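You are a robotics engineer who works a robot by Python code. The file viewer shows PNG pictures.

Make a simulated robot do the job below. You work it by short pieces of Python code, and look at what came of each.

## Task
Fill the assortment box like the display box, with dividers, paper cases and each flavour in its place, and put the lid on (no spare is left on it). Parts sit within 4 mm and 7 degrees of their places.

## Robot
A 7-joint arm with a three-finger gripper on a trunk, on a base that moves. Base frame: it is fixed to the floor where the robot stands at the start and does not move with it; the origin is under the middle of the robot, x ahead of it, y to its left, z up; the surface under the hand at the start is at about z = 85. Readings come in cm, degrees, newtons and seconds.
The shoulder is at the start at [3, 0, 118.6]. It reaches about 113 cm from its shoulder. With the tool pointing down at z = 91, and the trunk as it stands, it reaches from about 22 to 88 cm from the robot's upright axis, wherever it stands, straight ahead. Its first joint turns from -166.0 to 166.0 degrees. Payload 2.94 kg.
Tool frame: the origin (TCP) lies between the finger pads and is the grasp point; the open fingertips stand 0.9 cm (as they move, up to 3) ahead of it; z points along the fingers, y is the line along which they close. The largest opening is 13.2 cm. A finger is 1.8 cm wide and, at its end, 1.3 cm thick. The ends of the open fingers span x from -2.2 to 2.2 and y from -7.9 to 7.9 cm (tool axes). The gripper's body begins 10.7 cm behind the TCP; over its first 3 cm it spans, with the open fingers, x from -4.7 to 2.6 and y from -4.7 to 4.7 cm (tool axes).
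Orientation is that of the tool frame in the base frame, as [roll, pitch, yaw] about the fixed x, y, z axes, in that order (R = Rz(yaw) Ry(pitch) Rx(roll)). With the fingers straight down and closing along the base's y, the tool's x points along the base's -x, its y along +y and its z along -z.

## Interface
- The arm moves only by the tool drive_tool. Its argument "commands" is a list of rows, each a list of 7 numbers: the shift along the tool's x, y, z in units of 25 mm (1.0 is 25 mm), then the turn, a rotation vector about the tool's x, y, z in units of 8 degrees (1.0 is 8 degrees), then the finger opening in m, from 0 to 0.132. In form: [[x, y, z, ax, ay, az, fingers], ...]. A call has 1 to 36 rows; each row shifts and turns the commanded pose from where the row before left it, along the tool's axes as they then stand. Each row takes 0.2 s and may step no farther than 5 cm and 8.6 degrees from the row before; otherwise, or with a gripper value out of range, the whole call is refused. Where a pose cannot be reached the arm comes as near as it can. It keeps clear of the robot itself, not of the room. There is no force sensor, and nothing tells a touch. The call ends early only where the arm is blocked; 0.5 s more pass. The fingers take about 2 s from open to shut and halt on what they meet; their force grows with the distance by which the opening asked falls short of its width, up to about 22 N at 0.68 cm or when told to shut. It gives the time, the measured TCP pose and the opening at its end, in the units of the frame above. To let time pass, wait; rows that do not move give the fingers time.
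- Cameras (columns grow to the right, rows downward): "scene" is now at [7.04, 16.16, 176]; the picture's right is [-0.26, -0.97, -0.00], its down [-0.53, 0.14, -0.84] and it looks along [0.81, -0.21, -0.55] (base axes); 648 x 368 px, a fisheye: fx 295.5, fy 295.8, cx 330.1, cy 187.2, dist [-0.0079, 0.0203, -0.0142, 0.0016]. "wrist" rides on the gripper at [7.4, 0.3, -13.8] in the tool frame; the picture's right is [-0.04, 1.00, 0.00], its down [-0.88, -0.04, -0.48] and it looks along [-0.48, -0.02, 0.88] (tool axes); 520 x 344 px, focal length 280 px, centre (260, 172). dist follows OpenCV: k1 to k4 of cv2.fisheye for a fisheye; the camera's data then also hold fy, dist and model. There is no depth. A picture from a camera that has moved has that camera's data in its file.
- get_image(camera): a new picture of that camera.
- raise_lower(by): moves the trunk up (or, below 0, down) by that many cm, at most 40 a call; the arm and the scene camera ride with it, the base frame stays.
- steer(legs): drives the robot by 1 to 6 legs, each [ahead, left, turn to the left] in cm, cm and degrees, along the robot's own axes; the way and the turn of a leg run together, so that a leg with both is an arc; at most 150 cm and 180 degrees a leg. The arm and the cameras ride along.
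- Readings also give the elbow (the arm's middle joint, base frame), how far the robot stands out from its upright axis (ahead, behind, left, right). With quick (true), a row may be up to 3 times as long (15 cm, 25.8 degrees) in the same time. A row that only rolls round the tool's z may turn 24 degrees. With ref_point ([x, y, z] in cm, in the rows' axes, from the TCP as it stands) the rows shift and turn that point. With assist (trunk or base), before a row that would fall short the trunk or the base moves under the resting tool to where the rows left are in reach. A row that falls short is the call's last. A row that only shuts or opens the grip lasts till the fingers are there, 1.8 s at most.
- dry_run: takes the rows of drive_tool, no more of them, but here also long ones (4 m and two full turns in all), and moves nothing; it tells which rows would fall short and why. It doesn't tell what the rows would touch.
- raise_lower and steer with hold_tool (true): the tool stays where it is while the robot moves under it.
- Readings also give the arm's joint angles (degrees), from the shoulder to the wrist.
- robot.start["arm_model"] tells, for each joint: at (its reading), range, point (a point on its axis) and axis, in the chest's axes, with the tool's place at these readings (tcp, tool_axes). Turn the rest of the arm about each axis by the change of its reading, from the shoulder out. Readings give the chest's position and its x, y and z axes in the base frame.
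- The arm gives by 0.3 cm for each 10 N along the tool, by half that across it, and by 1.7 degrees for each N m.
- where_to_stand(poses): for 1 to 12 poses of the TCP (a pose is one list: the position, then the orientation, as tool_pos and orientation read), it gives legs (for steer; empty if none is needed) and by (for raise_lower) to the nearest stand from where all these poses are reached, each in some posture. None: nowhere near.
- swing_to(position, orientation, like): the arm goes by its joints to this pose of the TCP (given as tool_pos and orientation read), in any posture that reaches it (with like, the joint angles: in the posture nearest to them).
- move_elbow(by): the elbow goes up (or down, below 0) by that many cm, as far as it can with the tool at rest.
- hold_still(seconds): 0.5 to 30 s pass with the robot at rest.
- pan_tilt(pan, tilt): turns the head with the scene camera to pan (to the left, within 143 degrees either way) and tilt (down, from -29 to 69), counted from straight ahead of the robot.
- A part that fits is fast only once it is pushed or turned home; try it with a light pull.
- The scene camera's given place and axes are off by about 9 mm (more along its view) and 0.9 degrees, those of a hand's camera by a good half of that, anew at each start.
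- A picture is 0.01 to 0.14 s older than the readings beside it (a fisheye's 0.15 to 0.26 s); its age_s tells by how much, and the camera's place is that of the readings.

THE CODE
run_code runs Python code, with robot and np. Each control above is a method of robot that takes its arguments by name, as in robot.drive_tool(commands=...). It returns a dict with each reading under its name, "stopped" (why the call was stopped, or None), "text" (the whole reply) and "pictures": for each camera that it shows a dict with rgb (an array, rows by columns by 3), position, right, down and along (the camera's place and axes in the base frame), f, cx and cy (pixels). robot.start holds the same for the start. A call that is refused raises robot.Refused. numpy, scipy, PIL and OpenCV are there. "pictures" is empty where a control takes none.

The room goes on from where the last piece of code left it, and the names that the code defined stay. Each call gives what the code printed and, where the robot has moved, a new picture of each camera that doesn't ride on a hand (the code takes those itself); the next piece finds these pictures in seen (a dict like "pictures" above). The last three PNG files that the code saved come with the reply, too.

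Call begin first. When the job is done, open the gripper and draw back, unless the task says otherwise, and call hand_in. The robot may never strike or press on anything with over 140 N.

Request:
begin()

```text
The code runs in /workdir/runs/start0.
t: 0.0
tool_pos: [30.85, -39.28, 113.07]
orientation: [179.9, -0.1, -180.0]
grip_width: 13.23
joint angles: [54.9, -1.4, 23.0, 103.3, 0.0, 55.0, -54.9]
elbow: [9.63, -9.44, 160.04]
trunk travel left (down, up): [-25.0, 29.0]
robot x, y, heading: [-0.39, 0.1, -0.1]
stands out: [37.0, 27.0, 27.1, 48.1]
chest position: [0.35, -0.19, 118.51]
chest axes: [[1.0, 0.0, -0.0023], [0.0, 1.0, 0.0015], [0.0023, -0.0015, 1.0]]
head pan, tilt: [-14.9, 33.2]
at 0 s; pictures: scene
```

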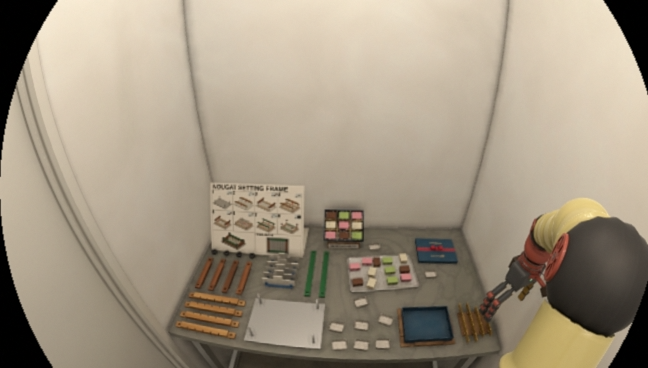

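```python
from PIL import Image
import cv2, json
print({k:v for k,v in robot.start.items() if k not in ('pictures',)})
r=robot.get_image(camera='wrist')
print(r['text'])
p=r['pictures']['wrist']
print({k:v for k,v in p.items() if k!='rgb'})
Image.fromarray(p['rgb']).resize((1040,688),Image.LANCZOS).save('w.png')
r=robot.get_image(camera='scene')
p=r['pictures']['scene']
print({k:v for k,v in p.items() if k!='rgb'})
Image.fromarray(p['rgb'][170:368,160:520]).resize((1440,792),Image.LANCZOS).save('s.png')
```

```text
{'stopped': None, 'text': 't: 0.0\ntool_pos: [30.85, -39.28, 113.07]\norientation: [179.9, -0.1, -180.0]\ngrip_width: 13.23\njoint angles: [54.9, -1.4, 23.0, 103.3, 0.0, 55.0, -54.9]\nelbow: [9.63, -9.44, 160.04]\ntrunk travel left (down, up): [-25.0, 29.0]\nrobot x, y, heading: [-0.39, 0.1, -0.1]\nstands out: [37.0, 27.0, 27.1, 48.1]\nchest position: [0.35, -0.19, 118.51]\nchest axes: [[1.0, 0.0, -0.0023], [0.0, 1.0, 0.0015], [0.0023, -0.0015, 1.0]]\nhead pan, tilt: [-14.9, 33.2]', 't': 0.0, 'tool_pos': [30.85, -39.28, 113.07], 'orientation': [179.9, -0.1, -180.0], 'grip_width': 13.23, 'joint angles': [54.9, -1.4, 23.0, 103.3, 0.0, 55.0, -54.9], 'elbow': [9.63, -9.44, 160.04], 'trunk travel left (down, up)': [-25.0, 29.0], 'robot x, y, heading': [-0.39, 0.1, -0.1], 'stands out': [37.0, 27.0, 27.1, 48.1], 'chest position': [0.35, -0.19, 118.51], 'chest axes': [[1.0, 0.0, -0.0023], [0.0, 1.0, 0.0015], [0.0023, -0.0015, 1.0]], 'head pan, tilt': [-14.9, 33.2], 'arm_model': {'at': [54.9, -1.41, 22.96, 103.34, 0.05, 55.04, -54.93], 'range': [[-164.0, 164.0], [-84.0, 118.0], [-26.0, 95.0], [2.0, 147.0], [-164.0, 164.0], [-115.0, 115.0], [-172.0, 172.0]], 'point': [[2.77, 0.16, -17.69], [2.73, 0.18, 0.11], [2.36, 0.67, 22.46], [9.27, -9.19, 41.77], [16.87, -20.0, 37.65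], [30.15, -38.86, 21.65], [30.17, -38.88, 14.65]], 'axis': [[0.0023, -0.0015, -1.0], [0.8181, 0.575, 0.001], [0.8181, 0.575, 0.001], [0.8181, 0.575, 0.001], [0.4729, -0.6719, -0.57], [0.8184, 0.5747, 0.0016], [0.0034, -0.0021, -1.0]], 'slides': [False, False, False, False, False, False, False], 'tcp': [30.24, -38.92, -5.15], 'tool_axes': [[-1.0, 0.0, -0.0034], [0.0, 1.0, -0.0021], [0.0034, -0.0021, -1.0]]}}
taken
{'position': array([ 23.32, -38.95, 126.85]), 'right': array([ 4.400e-02,  9.991e-01, -3.000e-04]), 'down': array([ 0.8794, -0.0386,  0.4744]), 'along': array([ 0.474 , -0.0211, -0.8803]), 'f': 279.5, 'cx': 260.0, 'cy': 172.0, 'age_s': 0.024}
{'position': array([  7.04,  16.16, 176.  ]), 'right': array([-2.577e-01, -9.662e-01, -9.000e-04]), 'down': array([-0.5305,  0.1423, -0.8356]), 'along': array([ 0.8075, -0.2149, -0.5493]), 'f': 295.5, 'cx': 330.1, 'cy': 187.2, 'fy': 295.8, 'dist': array([-0.0079,  0.0203, -0.0142,  0.0016]), 'model': 'fisheye', 'age_s': 0.164}
at 0 s; pictures: w.png, s.png
```

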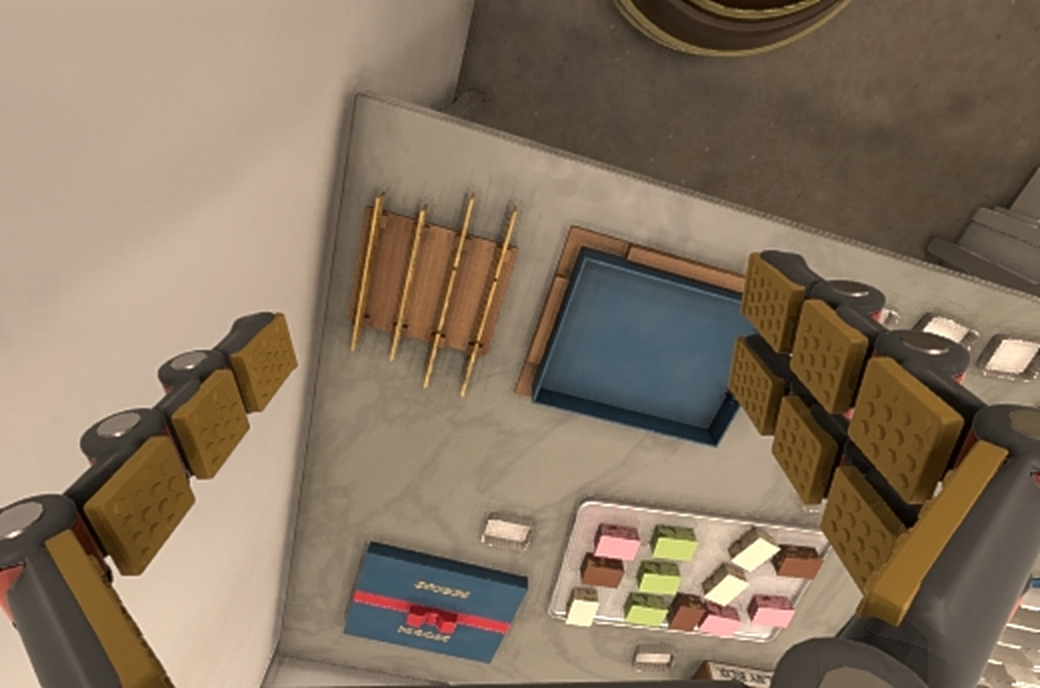

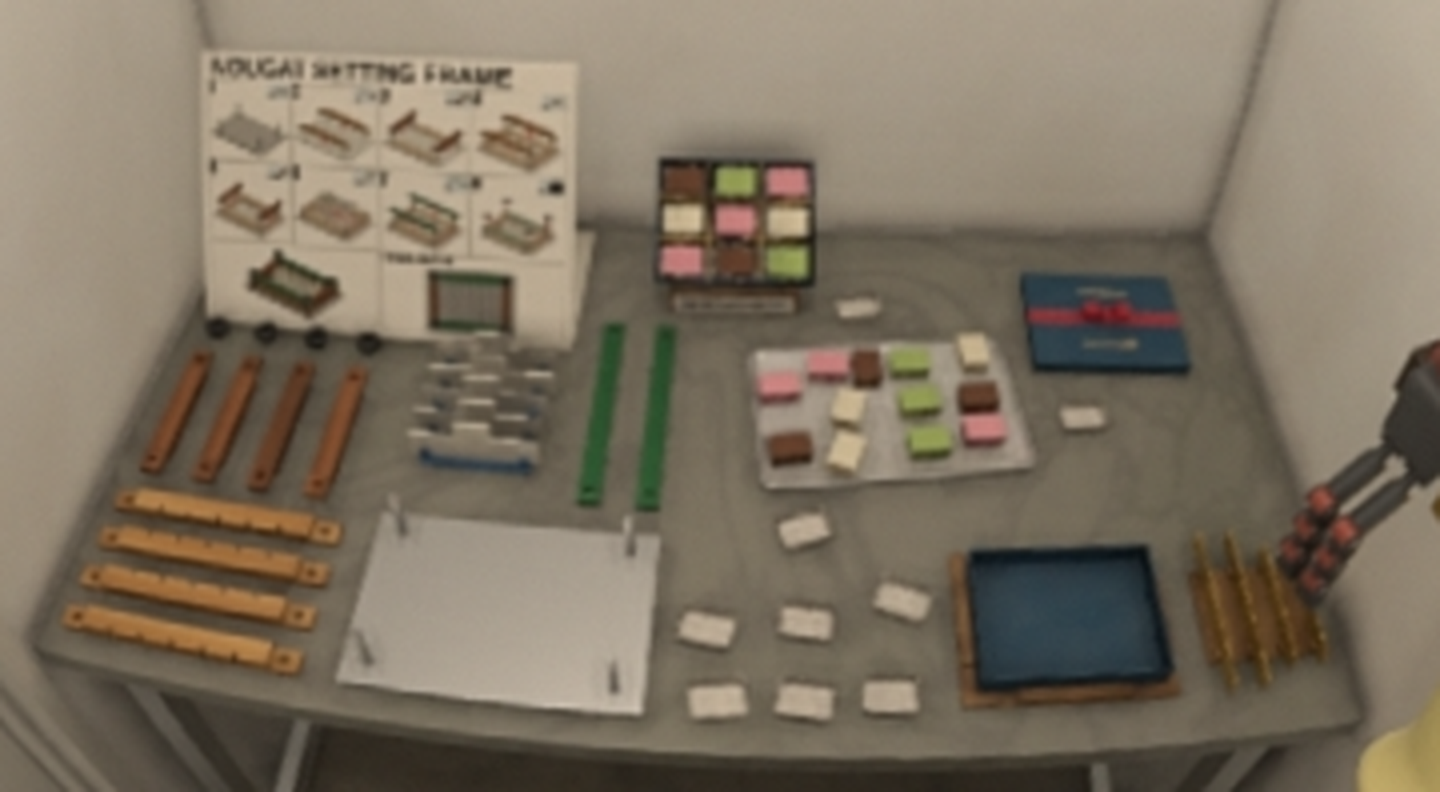

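```python
from scipy.spatial.transform import Rotation as Rot
import pickle, time
from PIL import ImageDraw
def RM(o): return Rot.from_euler('xyz',o,degrees=True).as_matrix()
def EU(R): return Rot.from_matrix(R).as_euler('xyz',degrees=True)
LAST={}
def upd(r):
    if 'tool_pos' in r:
        LAST.clear(); LAST.update({k:v for k,v in r.items() if k!='pictures'})
    return r
upd(robot.start)
def ray(p,u,v):
    if p.get('model')=='fisheye':
        K=np.array([[p['f'],0,p['cx']],[0,p['fy'],p['cy']],[0,0,1.]])
        x,y=cv2.fisheye.undistortPoints(np.array([[[u,v]]],float),K,np.array(p['dist'],float))[0,0]
    else:
        x=(u-p['cx'])/p['f']; y=(v-p['cy'])/p['f']
    d=p['along']+x*p['right']+y*p['down']
    return d/np.linalg.norm(d)
def bp(p,u,v,z):
    d=ray(p,u,v); t=(z-p['position'][2])/d[2]
    return p['position']+t*d
def proj(p,X):
    X=np.atleast_2d(X)-p['position']
    c=np.stack([X@p['right'],X@p['down'],X@p['along']],-1)
    if p.get('model')=='fisheye':
        K=np.array([[p['f'],0,p['cx']],[0,p['fy'],p['cy']],[0,0,1.]])
        return cv2.fisheye.distortPoints((c[:,:2]/c[:,2:]).reshape(-1,1,2),K,np.array(p['dist'],float)).reshape(-1,2)
    return np.stack([p['cx']+p['f']*c[:,0]/c[:,2],p['cy']+p['f']*c[:,1]/c[:,2]],-1)
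s0=p
w0=robot.get_image(camera='wrist')['pictures']['wrist']
for n,(u,v) in dict(tabNL=(30,650),tabNR=(1362,722),tabFR=(1210,235),boxc=(1070,630),disp=(735,310),lid=(1105,330),tray=(890,415),rack=(1255,620),case=(715,705)).items():
    print(n,bp(s0,160+u/4,170+v/4,85).round(1))
for n,(u,v) in dict(tabNR=(358,95),tabFR=(280,660),boxc=(650,340),lid=(435,600),rack=(435,285),edge=(1038,300)).items():
    print(n,bp(w0,u/2,v/2,85).round(1))
print(robot.get_image(camera='wrist').keys())
```

```text
tabNL [64.1 61.6 85. ]
tabNR [ 26.1 -49.9  85. ]
tabFR [ 88.  -72.8  85. ]
boxc [ 46.  -29.3  85. ]
disp [ 93.4 -12.9  85. ]
lid [ 78.3 -51.1  85. ]
tray [ 74.7 -23.4  85. ]
rack [ 40.  -46.2  85. ]
case [48.9  2.2 85. ]
tabNR [ 26.  -50.2  85. ]
tabFR [ 88.4 -71.2  85. ]
boxc [ 46.  -28.9  85. ]
lid [ 78.2 -51.   85. ]
rack [ 40.2 -46.5  85. ]
edge [43.6  2.4 85. ]
dict_keys(['stopped', 'text', 'taken', 'pictures'])
at 0 s; pictures: none, as the robot has not moved
```

```python
TA=np.radians(-18.7)
RT=Rot.from_euler('z',TA).as_matrix()   # table->base
def T2B(x): return RT@np.array(x,float)
def B2T(x): return (RT.T@np.array(x,float).T).T
D0=np.diag([-1.,1,-1])
def ORI(yaw=0,pitch=0,roll=0):
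    # table frame yaw; pitch about tool y ; roll about tool x
    return RT@Rot.from_euler('z',yaw,degrees=True).as_matrix()@D0@Rot.from_euler('y',pitch,degrees=True).as_matrix()@Rot.from_euler('x',roll,degrees=True).as_matrix()
GR=[0.132]
def cur(): return np.array(LAST['tool_pos'],float),RM(LAST['orientation'])
def mkrows(P0,R0,P1,R1,g,step=3.0,astep=7.5,minrows=1):
    rv=Rot.from_matrix(R0.T@R1).as_rotvec()
    ang=np.degrees(np.linalg.norm(rv))
    n=int(max(minrows,np.ceil(np.linalg.norm(P1-P0)/step),np.ceil(ang/astep)))
    rows=[];R=R0.copy();dR=Rot.from_rotvec(rv/n).as_matrix()
    for i in range(n):
        d=R.T@((P1-P0)/n)
        rows.append(list(d/2.5)+list(np.degrees(rv/n)/8)+[g]); R=R@dR
    return [[float(a) for a in r] for r in rows]
def drive(rows,**k):
    r=None
    for i in range(0,len(rows),36):
        r=upd(robot.drive_tool(commands=rows[i:i+36],**k))
        if r['stopped']: print('STOPPED',r['stopped']); break
    return r
def state():
    P,R=cur()
    Rt=RT.T@R
    return 'T%s yaw %.1f z-axis %s grip %.2f J %s t %.0f'%(B2T(P).round(2),np.degrees(np.arctan2(-Rt[1,0],-Rt[0,0])),Rt[:,2].round(3),LAST['grip_width'],LAST['joint angles'],LAST['t'])
def go(Pt,R=None,g=None,step=3.0,astep=7.5,verbose=True,**k):
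    P0,R0=cur()
    if R is None: R=R0
    if g is not None: GR[0]=g
    r=drive(mkrows(P0,R0,T2B(Pt),R,GR[0],step,astep),**k)
    if verbose: print(state())
    return r
def grip(g,n=1):
    GR[0]=g
    r=drive([[0,0,0,0,0,0,g]]*n); print(state()); return r
PICS={}
def snap(name,cam='wrist',scale=2,save=True):
    p=robot.get_image(camera=cam)['pictures'][cam]
    p=dict(p); p['P'],p['R']=cur(); p['grip']=LAST['grip_width']; p['base']=LAST['robot x, y, heading']
    PICS[name]=p
    if save:
        im=Image.fromarray(p['rgb']); im.resize((im.width*scale,im.height*scale),Image.BICUBIC).save(name+'.png')
    return p
print(state())
r=go([48,-15,108],ORI(0))
print(r['text'])
snap('a1');
```

```text
T[ 41.82 -27.32 113.07] yaw 18.7 z-axis [-0.002  0.001 -1.   ] grip 13.23 J [54.9, -1.4, 23.0, 103.3, 0.0, 55.0, -54.9] t 0
T[ 48.12 -14.91 107.85] yaw -0.1 z-axis [ 0.003 -0.003 -1.   ] grip 13.23 J [38.0, 0.2, 26.3, 105.1, -0.2, 48.0, -19.1] t 2
t: 2.2
tool_pos: [40.8, -29.55, 107.85]
orientation: [-179.8, 0.2, 161.2]
grip_width: 13.23
joint angles: [38.0, 0.2, 26.3, 105.1, -0.2, 48.0, -19.1]
elbow: [13.98, -8.52, 158.98]
joints allow a turn about the tool's z of: [190.0, -150.0]
trunk travel left (down, up): [-25.0, 29.0]
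robot x, y, heading: [-0.39, 0.1, -0.1]
stands out: [47.3, 27.0, 27.2, 38.0]
chest position: [0.29, -0.09, 118.57]
chest axes: [[1.0, 0.0, -0.0029], [0.0, 1.0, 0.0009], [0.0029, -0.0009, 1.0]]
head pan, tilt: [-14.9, 33.2]
at 2 s; pictures: scene, a1.png
```

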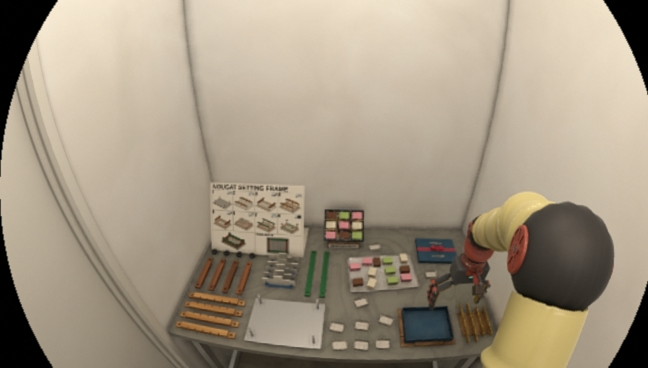

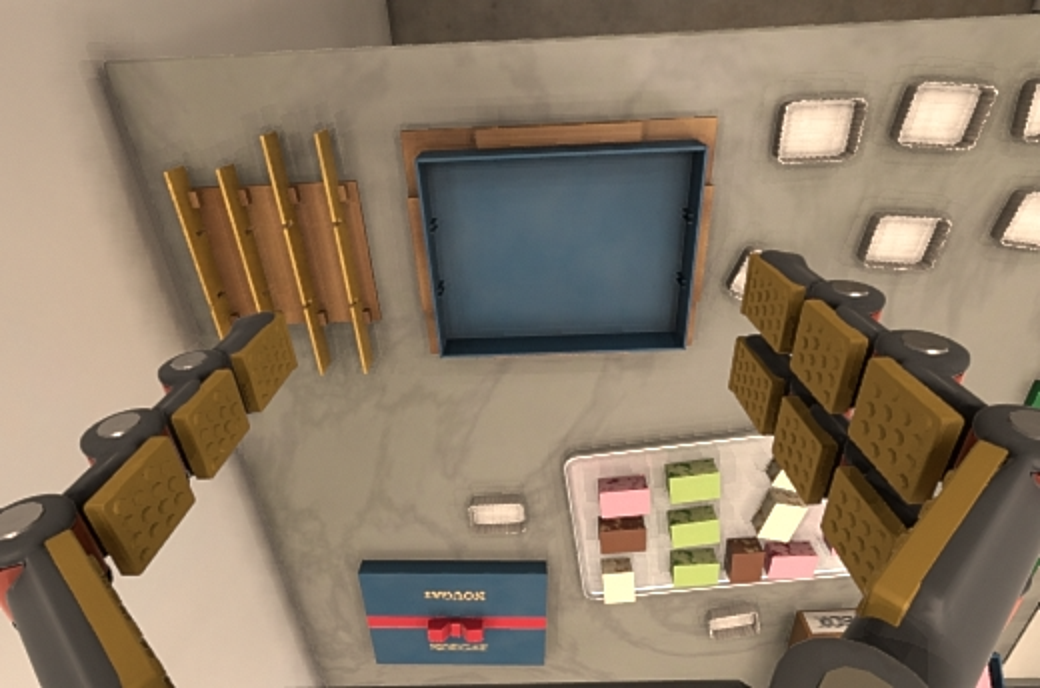

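```python
go([54,-12.5,97],ORI(0)); snap('a2')
go([52,-24,99],ORI(0)); snap('a3')
go([52,-24,101],ORI(0,0,15)); snap('a4');
```

```text
T[ 53.75 -12.54  97.13] yaw 0.0 z-axis [-0.005  0.003 -1.   ] grip 13.23 J [33.7, 12.7, 30.7, 97.9, 0.3, 38.8, -15.1] t 4
T[ 51.86 -23.99  99.06] yaw 0.0 z-axis [ 0.002  0.007 -1.   ] grip 13.23 J [46.0, 13.9, 28.9, 94.9, 0.6, 42.1, -27.8] t 5
T[ 51.82 -24.12 101.16] yaw 0.0 z-axis [ 0.002 -0.262 -0.965] grip 13.23 J [39.0, 8.9, 31.1, 98.0, -23.1, 38.5, -2.6] t 6
at 6 s; pictures: scene, a2.png, a3.png, a4.png
```

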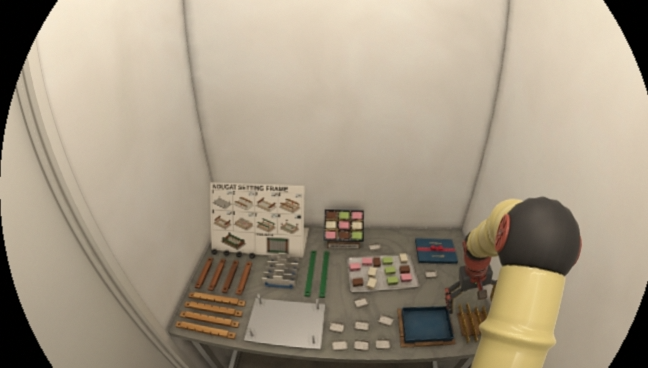

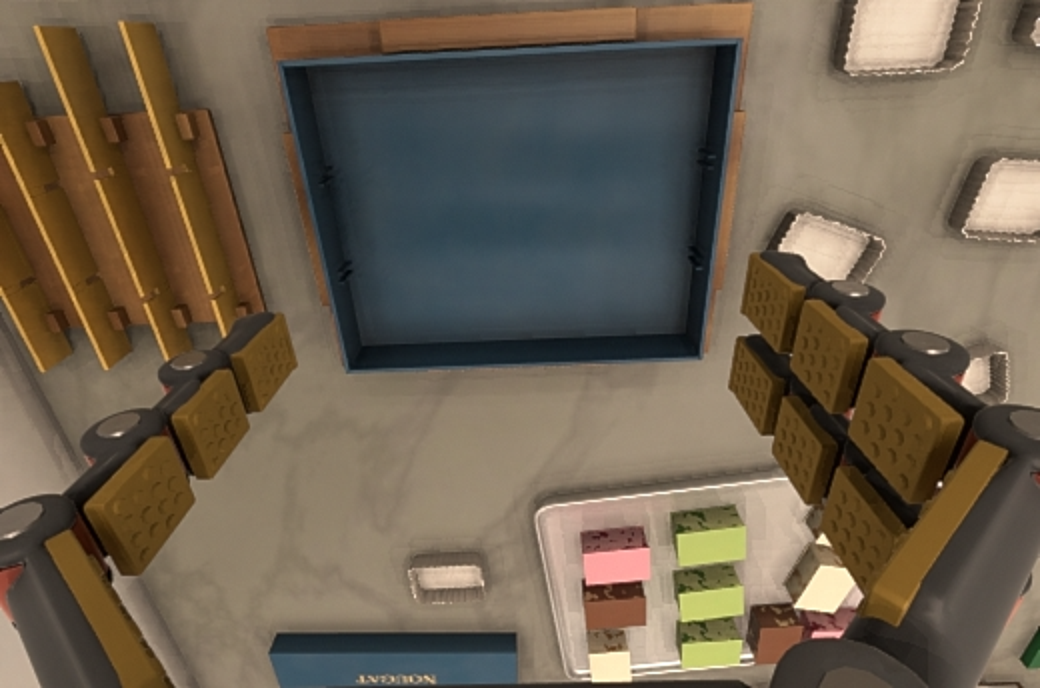

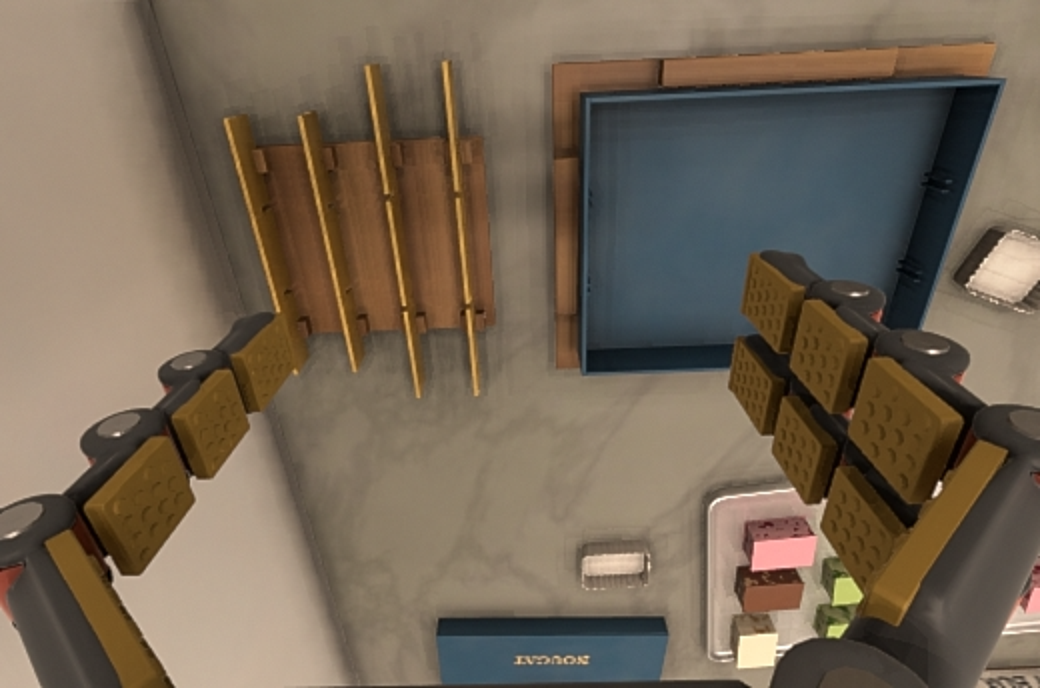

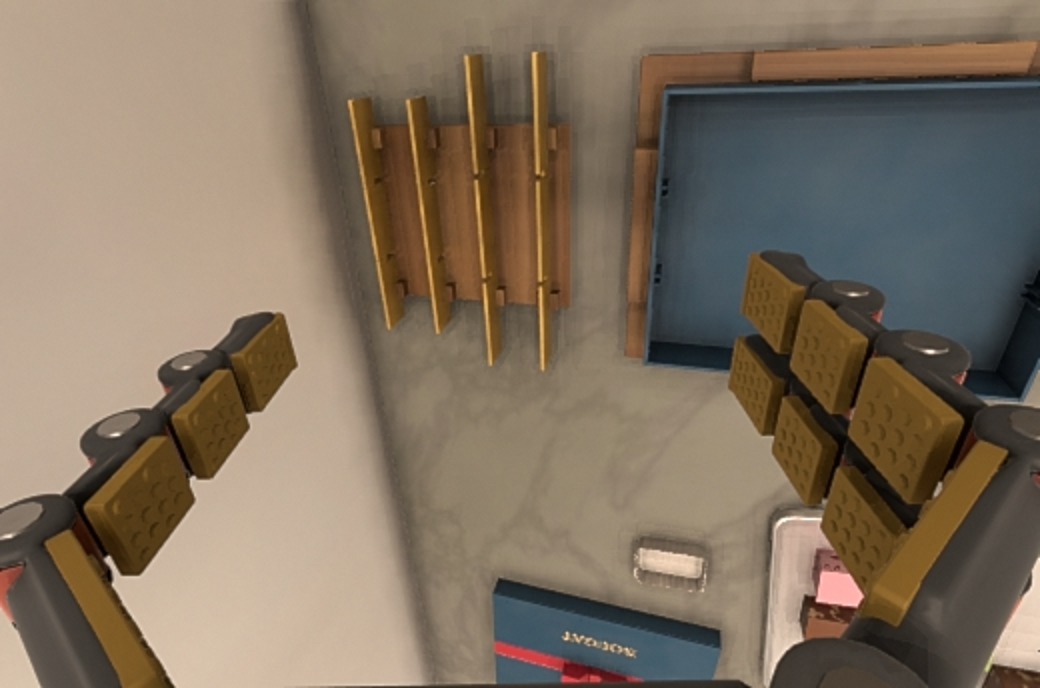

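```python
go([52,-10,103],ORI(0)); snap('a5',save=False)
go([52,8,100],ORI(0)); snap('a6')
go([70,2,103],ORI(0,-5)); snap('a7')
go([80,17,104],ORI(0,-20)); snap('a8');
```

```text
T[ 52.28  -9.7  102.64] yaw 0.0 z-axis [-0.003 -0.005 -1.   ] grip 13.23 J [30.8, 6.0, 29.0, 101.1, -0.4, 43.8, -11.9] t 8
T[ 51.85   7.92 100.2 ] yaw 0.0 z-axis [ 0.002 -0.002 -1.   ] grip 13.23 J [10.9, 6.0, 31.2, 102.7, -0.2, 39.7, 7.9] t 10
T[ 70.25   1.84 103.12] yaw 0.1 z-axis [ 0.089  0.    -0.996] grip 13.23 J [18.0, 24.1, 23.3, 78.5, 0.2, 48.7, 0.5] t 12
T[ 79.76  17.24 103.82] yaw -0.1 z-axis [ 0.337 -0.001 -0.941] grip 13.23 J [5.4, 30.9, 22.0, 69.1, -7.1, 38.7, 18.3] t 15
at 15 s; pictures: scene, a6.png, a7.png, a8.png
```

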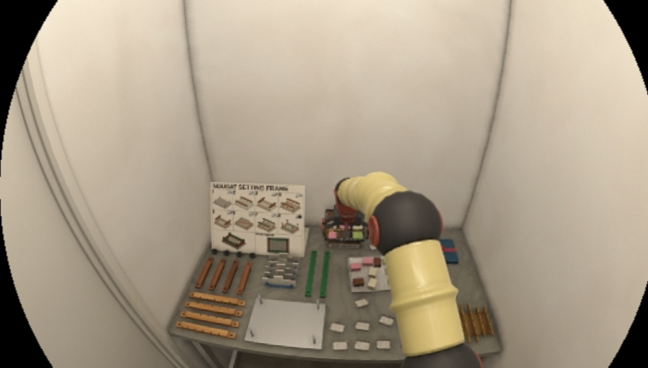

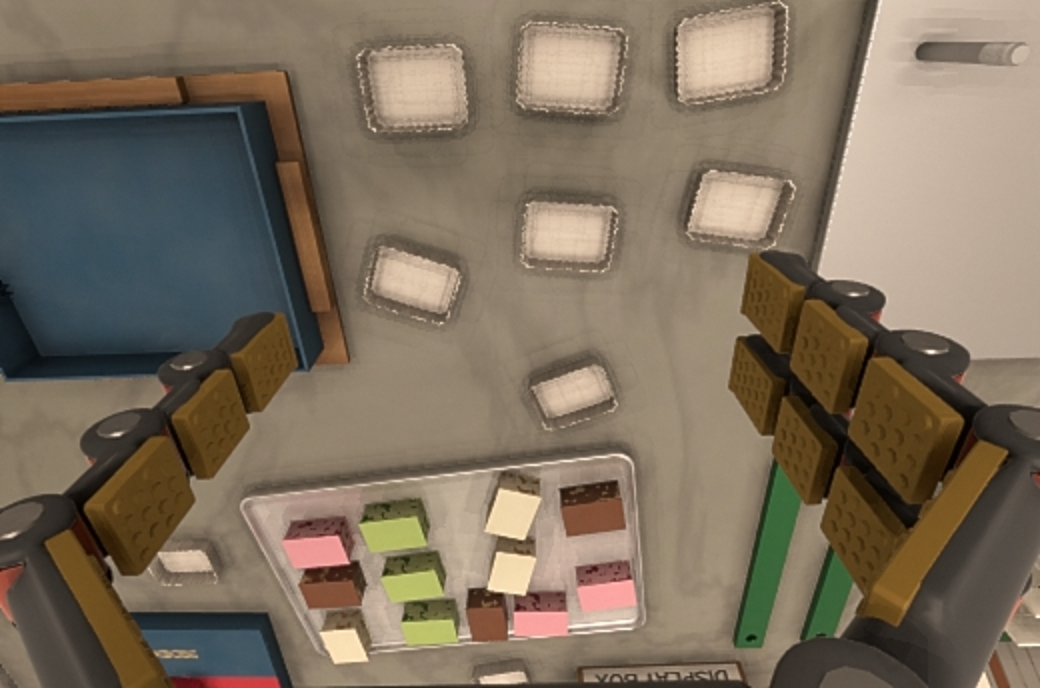

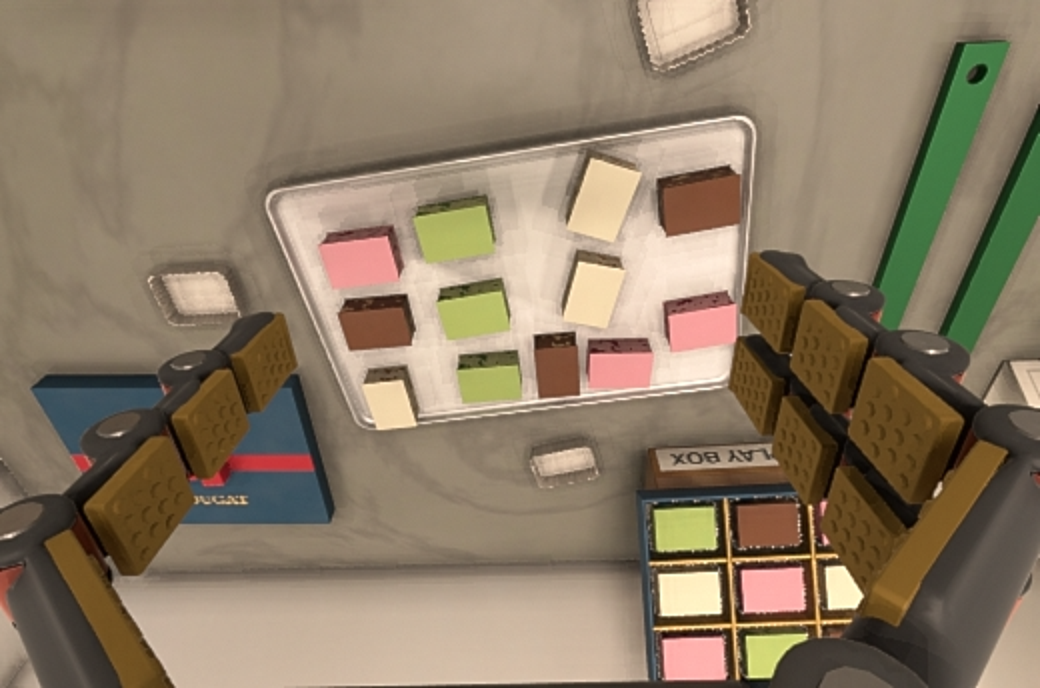

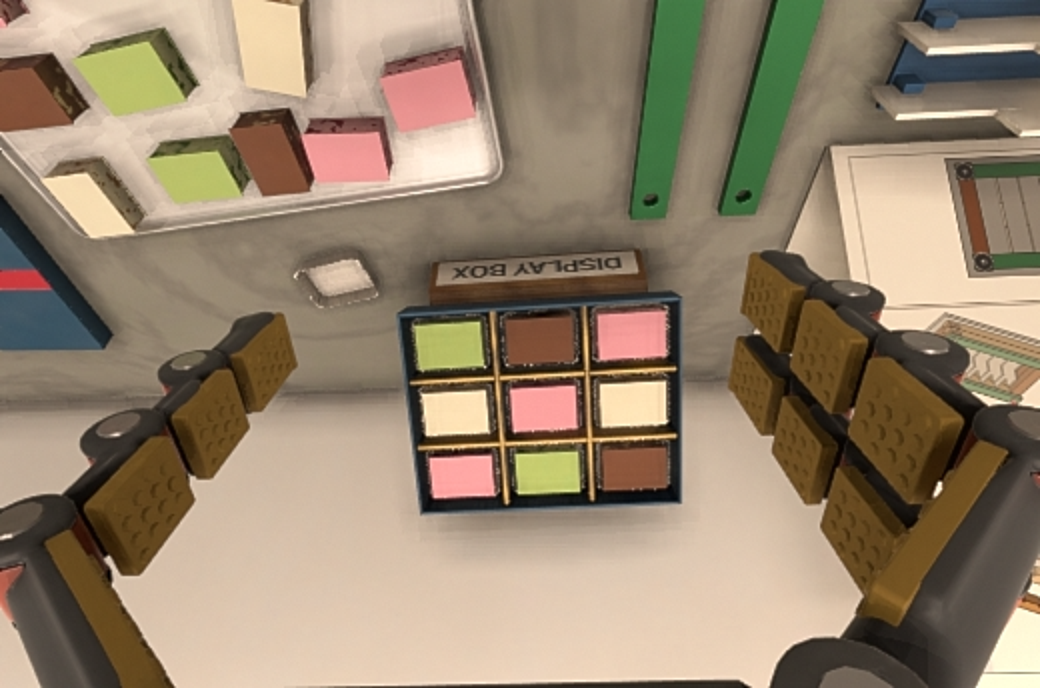

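```python
go([55,-5,108],ORI(0))
r=upd(robot.steer(legs=[[8.5,-2.9,0]]))
print(r['text'])
print(state())
for name,Pt in dict(lid=[90.5,-23.2,89],case=[91,4,87],near=[44,5,87],rack=[52,-35,89]).items():
    for yaw in (0,90,-90):
        print(name,yaw,robot.where_to_stand(poses=[list(T2B(Pt))+list(EU(ORI(yaw)))])['text'].replace('\n',' '))
```

```text
T[ 55.11  -5.26 107.91] yaw 0.3 z-axis [ 0.005 -0.002 -1.   ] grip 13.23 J [25.7, 4.9, 26.7, 97.4, 0.2, 50.4, -7.4] t 19
t: 20.3
tool_pos: [58.74, -25.39, 107.8]
orientation: [-180.0, 0.3, 161.7]
grip_width: 13.23
joint angles: [25.6, 5.0, 26.7, 97.3, 0.2, 50.4, -7.3]
elbow: [26.92, -10.02, 157.78]
trunk travel left (down, up): [-25.0, 29.0]
robot x, y, heading: [8.3, -2.99, 0.3]
stands out: [56.8, 28.4, 27.2, 31.2]
chest position: [8.83, -2.99, 118.5]
chest axes: [[1.0, 0.0018, -0.0045], [-0.0018, 1.0, 0.0009], [0.0045, -0.0009, 1.0]]
head pan, tilt: [-14.9, 33.2]
T[ 63.78  -5.22 107.8 ] yaw 0.4 z-axis [ 0.005  0.    -1.   ] grip 13.23 J [25.6, 5.0, 26.7, 97.3, 0.2, 50.4, -7.3] t 20
lid 0 legs: [[7.5, -7.5, 0.0]] by: 0.0
lid 90 legs: [[7.5, -7.5, 0.0]] by: 0.0
lid -90 legs: [[15.0, -7.5, 0.0]] by: 20.0
case 0 legs: [[15.0, 7.5, 0.0]] by: 0.0
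case 90 legs: [[15.0, 7.5, 0.0]] by: 0.0
case -90 legs: [[15.0, 7.5, 0.0]] by: 0.0
near 0 legs: [] by: 0.0
near 90 legs: [] by: 0.0
near -90 legs: [] by: 0.0
rack 0 legs: [] by: 0.0
rack 90 legs: [] by: 0.0
rack -90 legs: [] by: 0.0
at 20 s; pictures: scene
```

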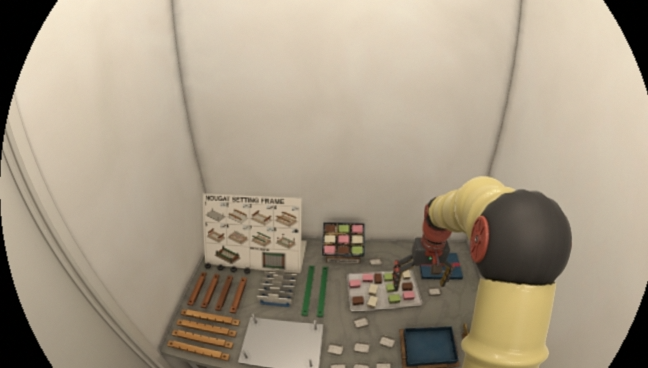

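```python
def dry(*poses):
    P0,R0=cur(); rows=[]
    for Pt,R in poses:
        rows+=mkrows(P0,R0,T2B(Pt),R,GR[0],step=30,astep=45); P0,R0=T2B(Pt),R
    return robot.dry_run(commands=rows)['text']
print(dry(([90.5,-23.2,100],ORI(0)),([90.5,-23.2,89],ORI(0))))
print(dry(([91,4,100],ORI(0)),([91,4,87],ORI(0))))
print(dry(([91,4,100],ORI(90)),([91,4,87],ORI(90))))
print(dry(([91,4,100],ORI(-90)),([91,4,87],ORI(-90))))
r=upd(robot.pan_tilt(pan=-25,tilt=55)); print(r['text'])
```

```text
every row is in reach
every row is in reach
every row is in reach
every row is in reach
t: 21.6
tool_pos: [58.83, -25.33, 107.87]
orientation: [-179.9, 0.3, 161.7]
grip_width: 13.23
joint angles: [25.7, 4.9, 26.7, 97.4, 0.2, 50.4, -7.4]
elbow: [26.74, -10.32, 158.04]
trunk travel left (down, up): [-25.0, 29.0]
robot x, y, heading: [8.28, -2.98, 0.3]
stands out: [56.6, 28.4, 27.2, 31.2]
chest position: [8.75, -2.91, 118.58]
chest axes: [[1.0, 0.0018, -0.0038], [-0.0018, 1.0, 0.0006], [0.0038, -0.0006, 1.0]]
head pan, tilt: [-25.1, 55.1]
at 22 s; pictures: scene
```

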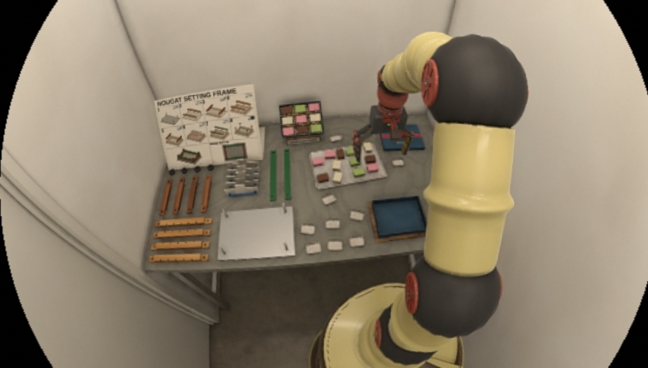

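```python
go([53,-12.5,100],ORI(0))
for i in range(3):
    drive([[0,0,0,0,0,0,GR[0]]]); print(state())
r=upd(robot.hold_still(seconds=1)); print(state())
for i in range(3):
    go([53,-12.5,100],ORI(0))
snap('c0');
```

```text
T[ 52.94 -12.64 100.18] yaw 0.0 z-axis [-0.002  0.005 -1.   ] grip 13.23 J [37.2, -1.5, 34.1, 110.3, 0.4, 37.0, -18.8] t 23
T[ 52.93 -12.58 100.16] yaw 0.0 z-axis [-0.002  0.005 -1.   ] grip 13.23 J [37.1, -1.4, 34.1, 110.3, 0.3, 37.0, -18.5] t 24
T[ 52.94 -12.58 100.16] yaw 0.0 z-axis [-0.002  0.005 -1.   ] grip 13.23 J [37.1, -1.4, 34.1, 110.3, 0.3, 37.0, -18.5] t 25
T[ 52.93 -12.58 100.16] yaw 0.0 z-axis [-0.002  0.005 -1.   ] grip 13.23 J [37.1, -1.5, 34.1, 110.3, 0.3, 37.0, -18.6] t 25
T[ 52.93 -12.58 100.16] yaw 0.0 z-axis [-0.002  0.005 -1.   ] grip 13.23 J [37.1, -1.5, 34.1, 110.3, 0.3, 37.0, -18.6] t 26
T[ 53.08 -12.5   99.9 ] yaw 0.0 z-axis [-0.002  0.005 -1.   ] grip 13.23 J [37.0, -1.1, 34.2, 110.1, 0.3, 36.8, -18.5] t 27
T[ 53.02 -12.41  99.92] yaw -0.1 z-axis [ 0.005 -0.007 -1.   ] grip 13.23 J [36.7, -1.6, 34.4, 110.5, -0.3, 36.1, -17.6] t 27
T[ 52.98 -12.63  99.89] yaw -0.1 z-axis [-0.003 -0.005 -1.   ] grip 13.23 J [36.7, -1.3, 34.2, 110.2, -0.5, 36.9, -17.4] t 27
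at 27 s; pictures: scene, c0.png
```

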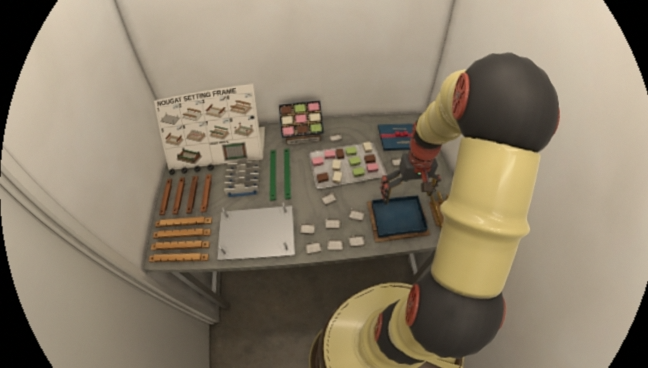

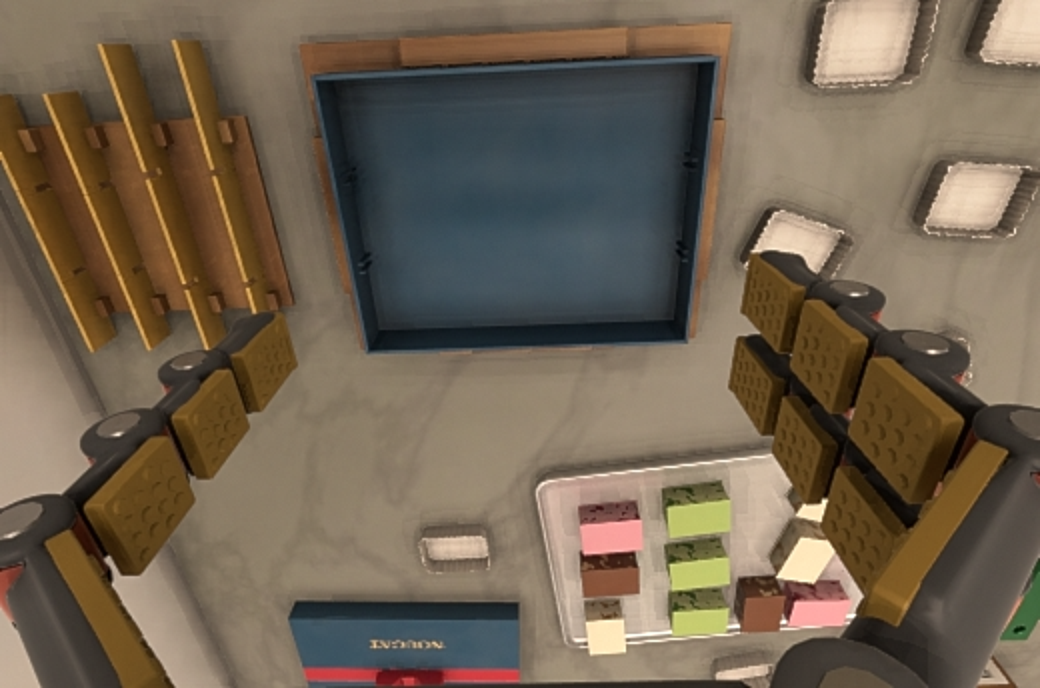

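```python
CMD={'P':T2B([53,-12.5,100]),'R':ORI(0)}
RES=[]
def resync():
    CMD['P'],CMD['R']=cur()
def resid():
    P,R=cur()
    return B2T(P-CMD['P']),np.degrees(B2T(Rot.from_matrix(R@CMD['R'].T).as_rotvec()))
def go(Pt,R=None,g=None,step=3.0,astep=7.5,verbose=True,minrows=1,**k):
    if R is None: R=CMD['R']
    if g is not None: GR[0]=g
    r=drive(mkrows(CMD['P'],CMD['R'],T2B(Pt),R,GR[0],step,astep,minrows),**k)
    CMD['P'],CMD['R']=T2B(Pt),R
    dp,dr=resid(); RES.append(np.r_[dp,dr])
    if verbose: print(state(),'| res',dp.round(2),dr.round(1))
    if r['stopped']:
        print(r['text']); resync(); raise RuntimeError('stopped')
    return r
views=[([53,-12.5,106],ORI(0)),([56,-20,99],ORI(0)),([54,-8,99],ORI(-45)),([52,-14,99],ORI(-90)),([50,-14,104],ORI(-135)),([50,-10,100],ORI(-90,-15)),([58,-12.5,100],ORI(0,15)),([53,-14,100],ORI(45)),([52,-12,99],ORI(90)),([53,-12.5,96],ORI(0,12))]
for i,(P,R) in enumerate(views):
    go(P,R); robot.hold_still(seconds=0.5); upd(robot.hold_still(seconds=0.5)); snap('c%d'%(i+1),save=False)
def montage(names,fn,cols=3,scale=1):
    ims=[PICS[n]['rgb'] for n in names]
    while len(ims)%cols: ims.append(np.zeros_like(ims[0]))
    m=np.vstack([np.hstack(ims[i:i+cols]) for i in range(0,len(ims),cols)])
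    im=Image.fromarray(m); im.resize((int(im.width*scale),int(im.height*scale)),Image.BICUBIC).save(fn)
montage(['c%d'%i for i in range(1,11)],'m.png')
print(np.mean(RES,0).round(2),np.std(RES,0).round(2))
```

```text
T[ 52.92 -12.57 105.92] yaw -0.1 z-axis [-0.002 -0.005 -1.   ] grip 13.23 J [36.8, -5.1, 30.3, 110.2, -0.4, 44.4, -17.6] t 28 | res [-0.08 -0.07 -0.08] [-0.3  0.1 -0.1]
T[ 55.94 -19.93  98.92] yaw -0.2 z-axis [-0.002  0.    -1.   ] grip 13.23 J [44.0, 6.0, 33.1, 102.3, 0.1, 38.5, -25.2] t 31 | res [-0.06  0.07 -0.08] [ 0.   0.1 -0.2]
T[53.95 -8.04 98.82] yaw -45.1 z-axis [ 0.001 -0.006 -1.   ] grip 13.23 J [30.6, -1.0, 35.1, 110.6, -0.5, 35.0, 33.6] t 34 | res [-0.05 -0.04 -0.18] [-0.4 -0.1 -0.1]
T[ 52.05 -13.96  98.99] yaw -90.1 z-axis [-0.003  0.    -1.   ] grip 13.23 J [39.1, -1.1, 35.0, 110.6, -0.1, 35.5, 69.8] t 36 | res [ 0.05  0.04 -0.01] [ 0.   0.2 -0.1]
T[ 50.15 -14.02 103.85] yaw -135.1 z-axis [ 0.004 -0.004 -1.   ] grip 13.23 J [40.0, -7.0, 32.2, 113.6, 0.0, 40.8, 113.7] t 39 | res [ 0.15 -0.02 -0.15] [-0.2 -0.2 -0.1]
T[50.01 -9.88 99.98] yaw -89.8 z-axis [-0.001 -0.264 -0.965] grip 13.23 J [24.6, -7.1, 37.2, 116.5, -27.2, 34.9, 106.7] t 42 | res [ 0.01  0.12 -0.02] [-0.3  0.1  0.2]
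T[ 57.78 -12.72  99.92] yaw 0.2 z-axis [-0.262 -0.004 -0.965] grip 13.23 J [33.1, 16.3, 24.5, 97.9, -4.6, 55.8, -11.4] t 47 | res [-0.22 -0.22 -0.08] [-0.2  0.2  0.3]
T[ 53.08 -14.03  99.8 ] yaw 45.3 z-axis [-0.004 -0.001 -1.   ] grip 13.23 J [38.7, 2.5, 28.9, 112.6, -0.1, 36.1, -65.1] t 50 | res [ 0.08 -0.03 -0.2 ] [-0.1  0.2  0.3]
T[ 51.98 -11.89  98.92] yaw 90.3 z-axis [-0.005 -0.004 -1.   ] grip 13.23 J [36.5, 1.2, 30.2, 114.7, -0.4, 33.9, -107.5] t 53 | res [-0.02  0.11 -0.08] [-0.2  0.3  0.3]
T[ 52.97 -12.45  95.95] yaw -0.3 z-axis [-0.213 -0.001 -0.977] grip 13.23 J [34.8, 11.0, 30.7, 104.7, -4.7, 45.2, -12.0] t 56 | res [-0.03  0.05 -0.05] [-0.1  0.3 -0.3]
[-0.02  0.   -0.09 -0.17  0.12  0.01] [0.1  0.09 0.06 0.12 0.15 0.21]
at 58 s; pictures: scene, m.png
```

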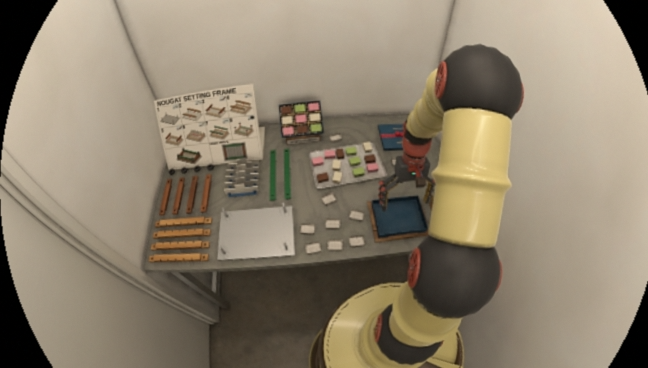

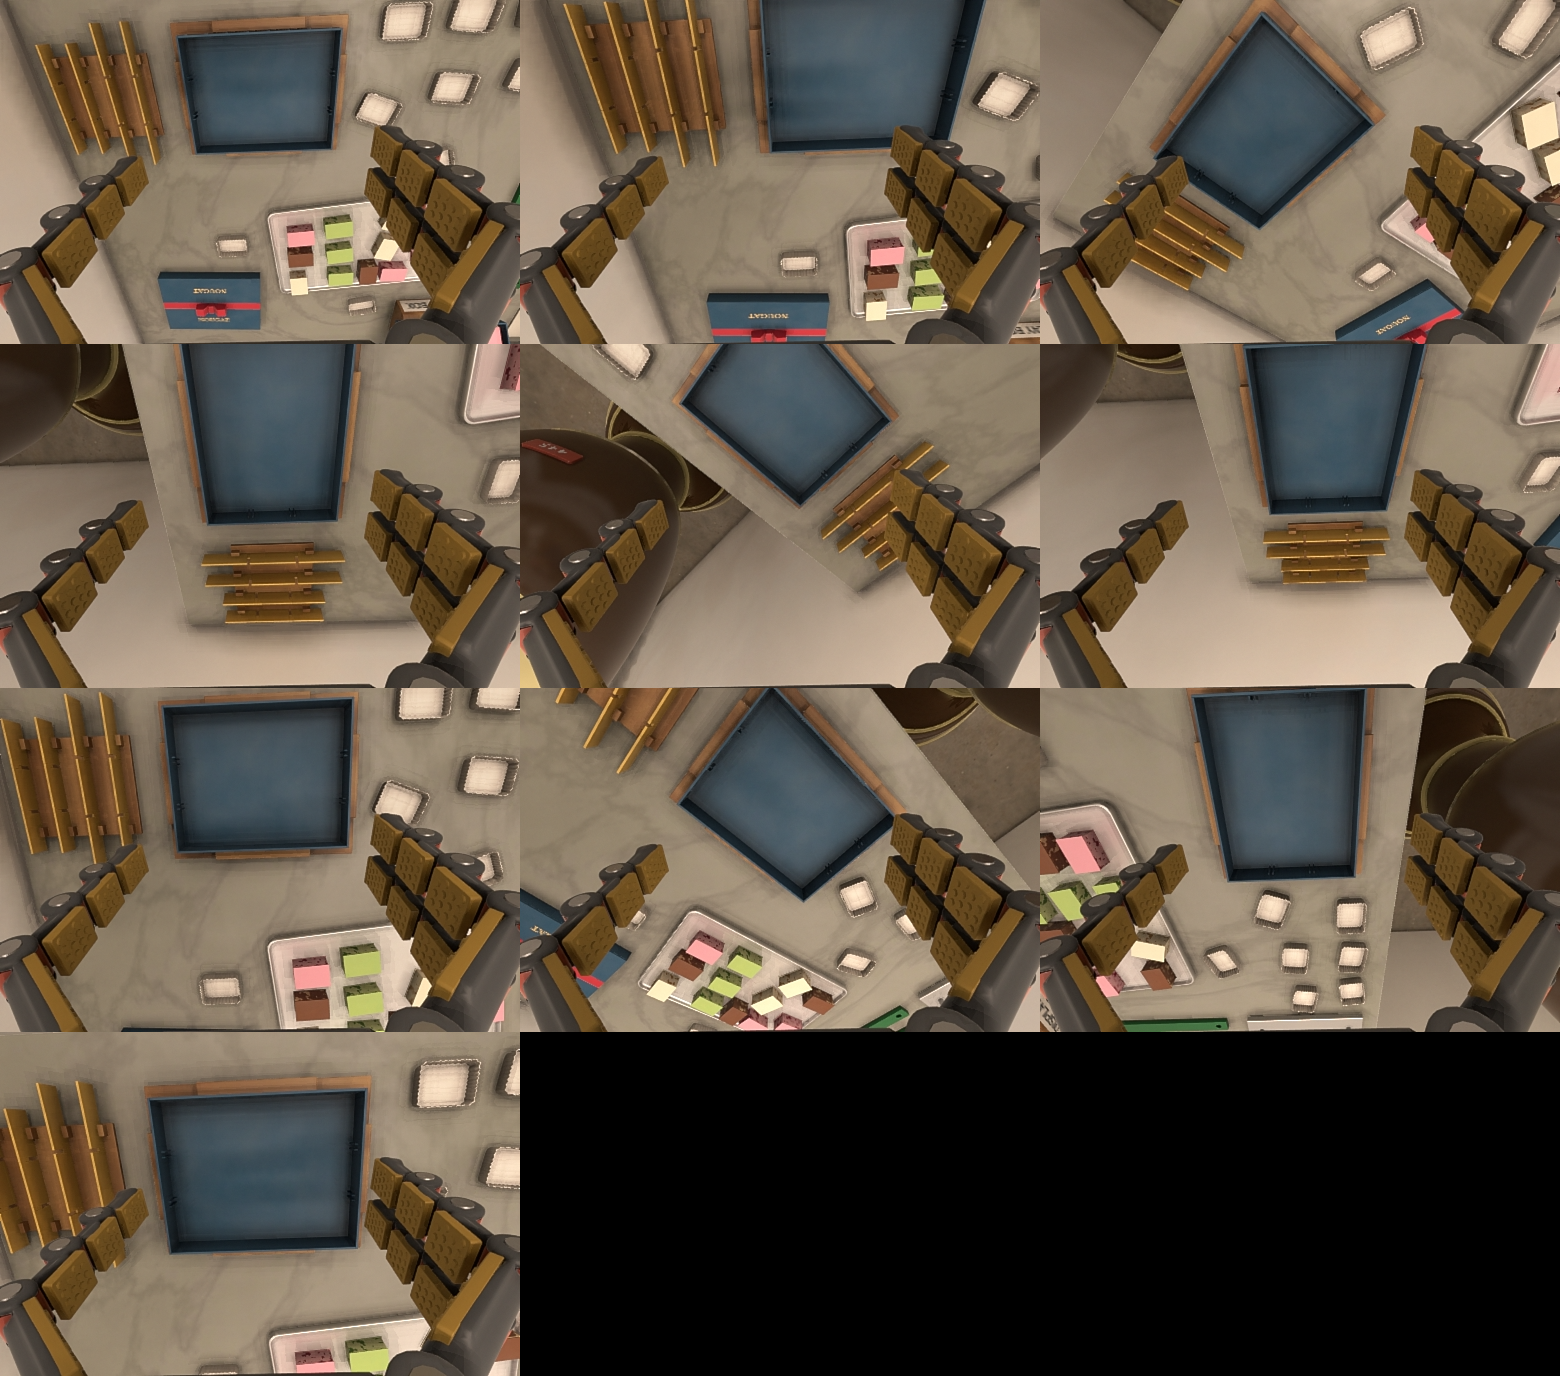

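```python
from scipy.optimize import least_squares
from scipy.ndimage import map_coordinates, gaussian_filter
# nominal camera in the tool frame
def camtool(p):
    Rc=np.stack([p['right'],p['down'],p['along']],1)
    return p['R'].T@(p['position']-p['P']), p['R'].T@Rc
for n in ['c1','c2','c4','c9']:
    t,Rc=camtool(PICS[n]); print(n,t.round(3),EU(Rc).round(2))
names=['c%d'%i for i in range(0,11)]
t0=np.mean([camtool(PICS[n])[0] for n in names[1:]],0)
Rc0=Rot.from_matrix([camtool(PICS[n])[1] for n in names[1:]]).mean().as_matrix()
CAL=np.zeros(8) # dt(3) in cam axes, drot(3) deg, df, k1
def cam(p,cal=None):
    if cal is None: cal=CAL
    Rc=np.stack([p['right'],p['down'],p['along']],1)
    U,_,Vt=np.linalg.svd(Rc); Rc=U@Vt
    C=p['position']+Rc@cal[:3]
    Rc=Rc@Rot.from_rotvec(np.radians(cal[3:6])).as_matrix()
    return RT.T@C,RT.T@Rc,p['f']+cal[6],cal[7]
def pj(p,X,cal=None):
    C,Rc,f,k1=cam(p,cal); c=(np.atleast_2d(X)-C)@Rc
    xy=c[:,:2]/c[:,2:]; xy=xy*(1+k1*(xy**2).sum(1,keepdims=True))
    return xy*f+[p['cx']-0.5,p['cy']-0.5]
def ry(p,uv,cal=None):
    C,Rc,f,k1=cam(p,cal); xd=(np.atleast_2d(uv)-[p['cx']-0.5,p['cy']-0.5])/f
    xy=xd.copy()
    for i in range(5): xy=xd/(1+k1*(xy**2).sum(1,keepdims=True))
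    d=np.c_[xy,np.ones(len(xy))]@Rc.T
    return C,d/np.linalg.norm(d,axis=1,keepdims=True)
def bz(p,uv,z,cal=None):
    C,d=ry(p,uv,cal); return C+d*((z-C[2])/d[:,2])[:,None]
def tri(obs):
    A=np.zeros((3,3));b=np.zeros(3)
    for n,uv in obs:
        C,d=ry(PICS[n],uv); M=np.eye(3)-np.outer(d[0],d[0]); A+=M;b+=M@C
    X=np.linalg.solve(A,b)
    return X,[np.round(pj(PICS[n],X)[0]-uv,1) for n,uv in obs]
print(tri([('c1',(177,36)),('c7',(161,707-688)),('c10',(147,1099-1032)),('c5',(801-520,506-344)),('c4',(207,524-344))]))
print(tri([('c1',(341,29)),('c7',(354,699-688)),('c10',(366,1089-1032)),('c9',(1356-1040,877-688))]))
print(tri([('c1',(332,149)),('c7',(349,847-688)),('c10',(358,1246-1032)),('c9',(1228-1040,881-688)),('c8',(803-520,901-688))]))
print(tri([('c1',(196,153)),('c7',(180,853-688)),('c10',(171,1254-1032)),('c4',(337,521-344)),('c8',(679-520,803-688))]))
```

```text
c1 [  7.383   0.156 -13.845] [-2.836e+01  5.000e-02  9.243e+01]
c2 [  7.455   0.341 -13.897] [-2.849e+01  1.000e-02  9.233e+01]
c4 [  7.32    0.292 -13.865] [-2.844e+01 -5.000e-02  9.250e+01]
c9 [  7.505   0.09  -13.784] [-2.844e+01  9.000e-02  9.249e+01]
(array([ 46.48566713, -20.85483985,  88.39719983]), [array([-0.4,  0.3]), array([ 0.2, -2.5]), array([ 0.5, -2.9]), array([ 0.5, -1.7]), array([2. , 1.6])])
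(array([46.66097416, -4.28071763, 88.38484322]), [array([0.3, 1.1]), array([-0.9, -0.9]), array([ 2. , -0.6]), array([-0.1, -1.1])])
(array([59.78748413, -4.07321066, 87.92675908]), [array([ 0.1, -0.2]), array([-0.5,  0.3]), array([0.9, 1. ]), array([ 1.1, -0.7]), array([-0.1,  0.3])])
(array([ 59.53535191, -20.78756621,  88.32368665]), [array([0.8, 0.5]), array([-2.1, -1.6]), array([ 0.1, -1.3]), array([ 1.1, -0.9]), array([-0.7,  0.8])])
at 58 s; pictures: none, as the robot has not moved
```

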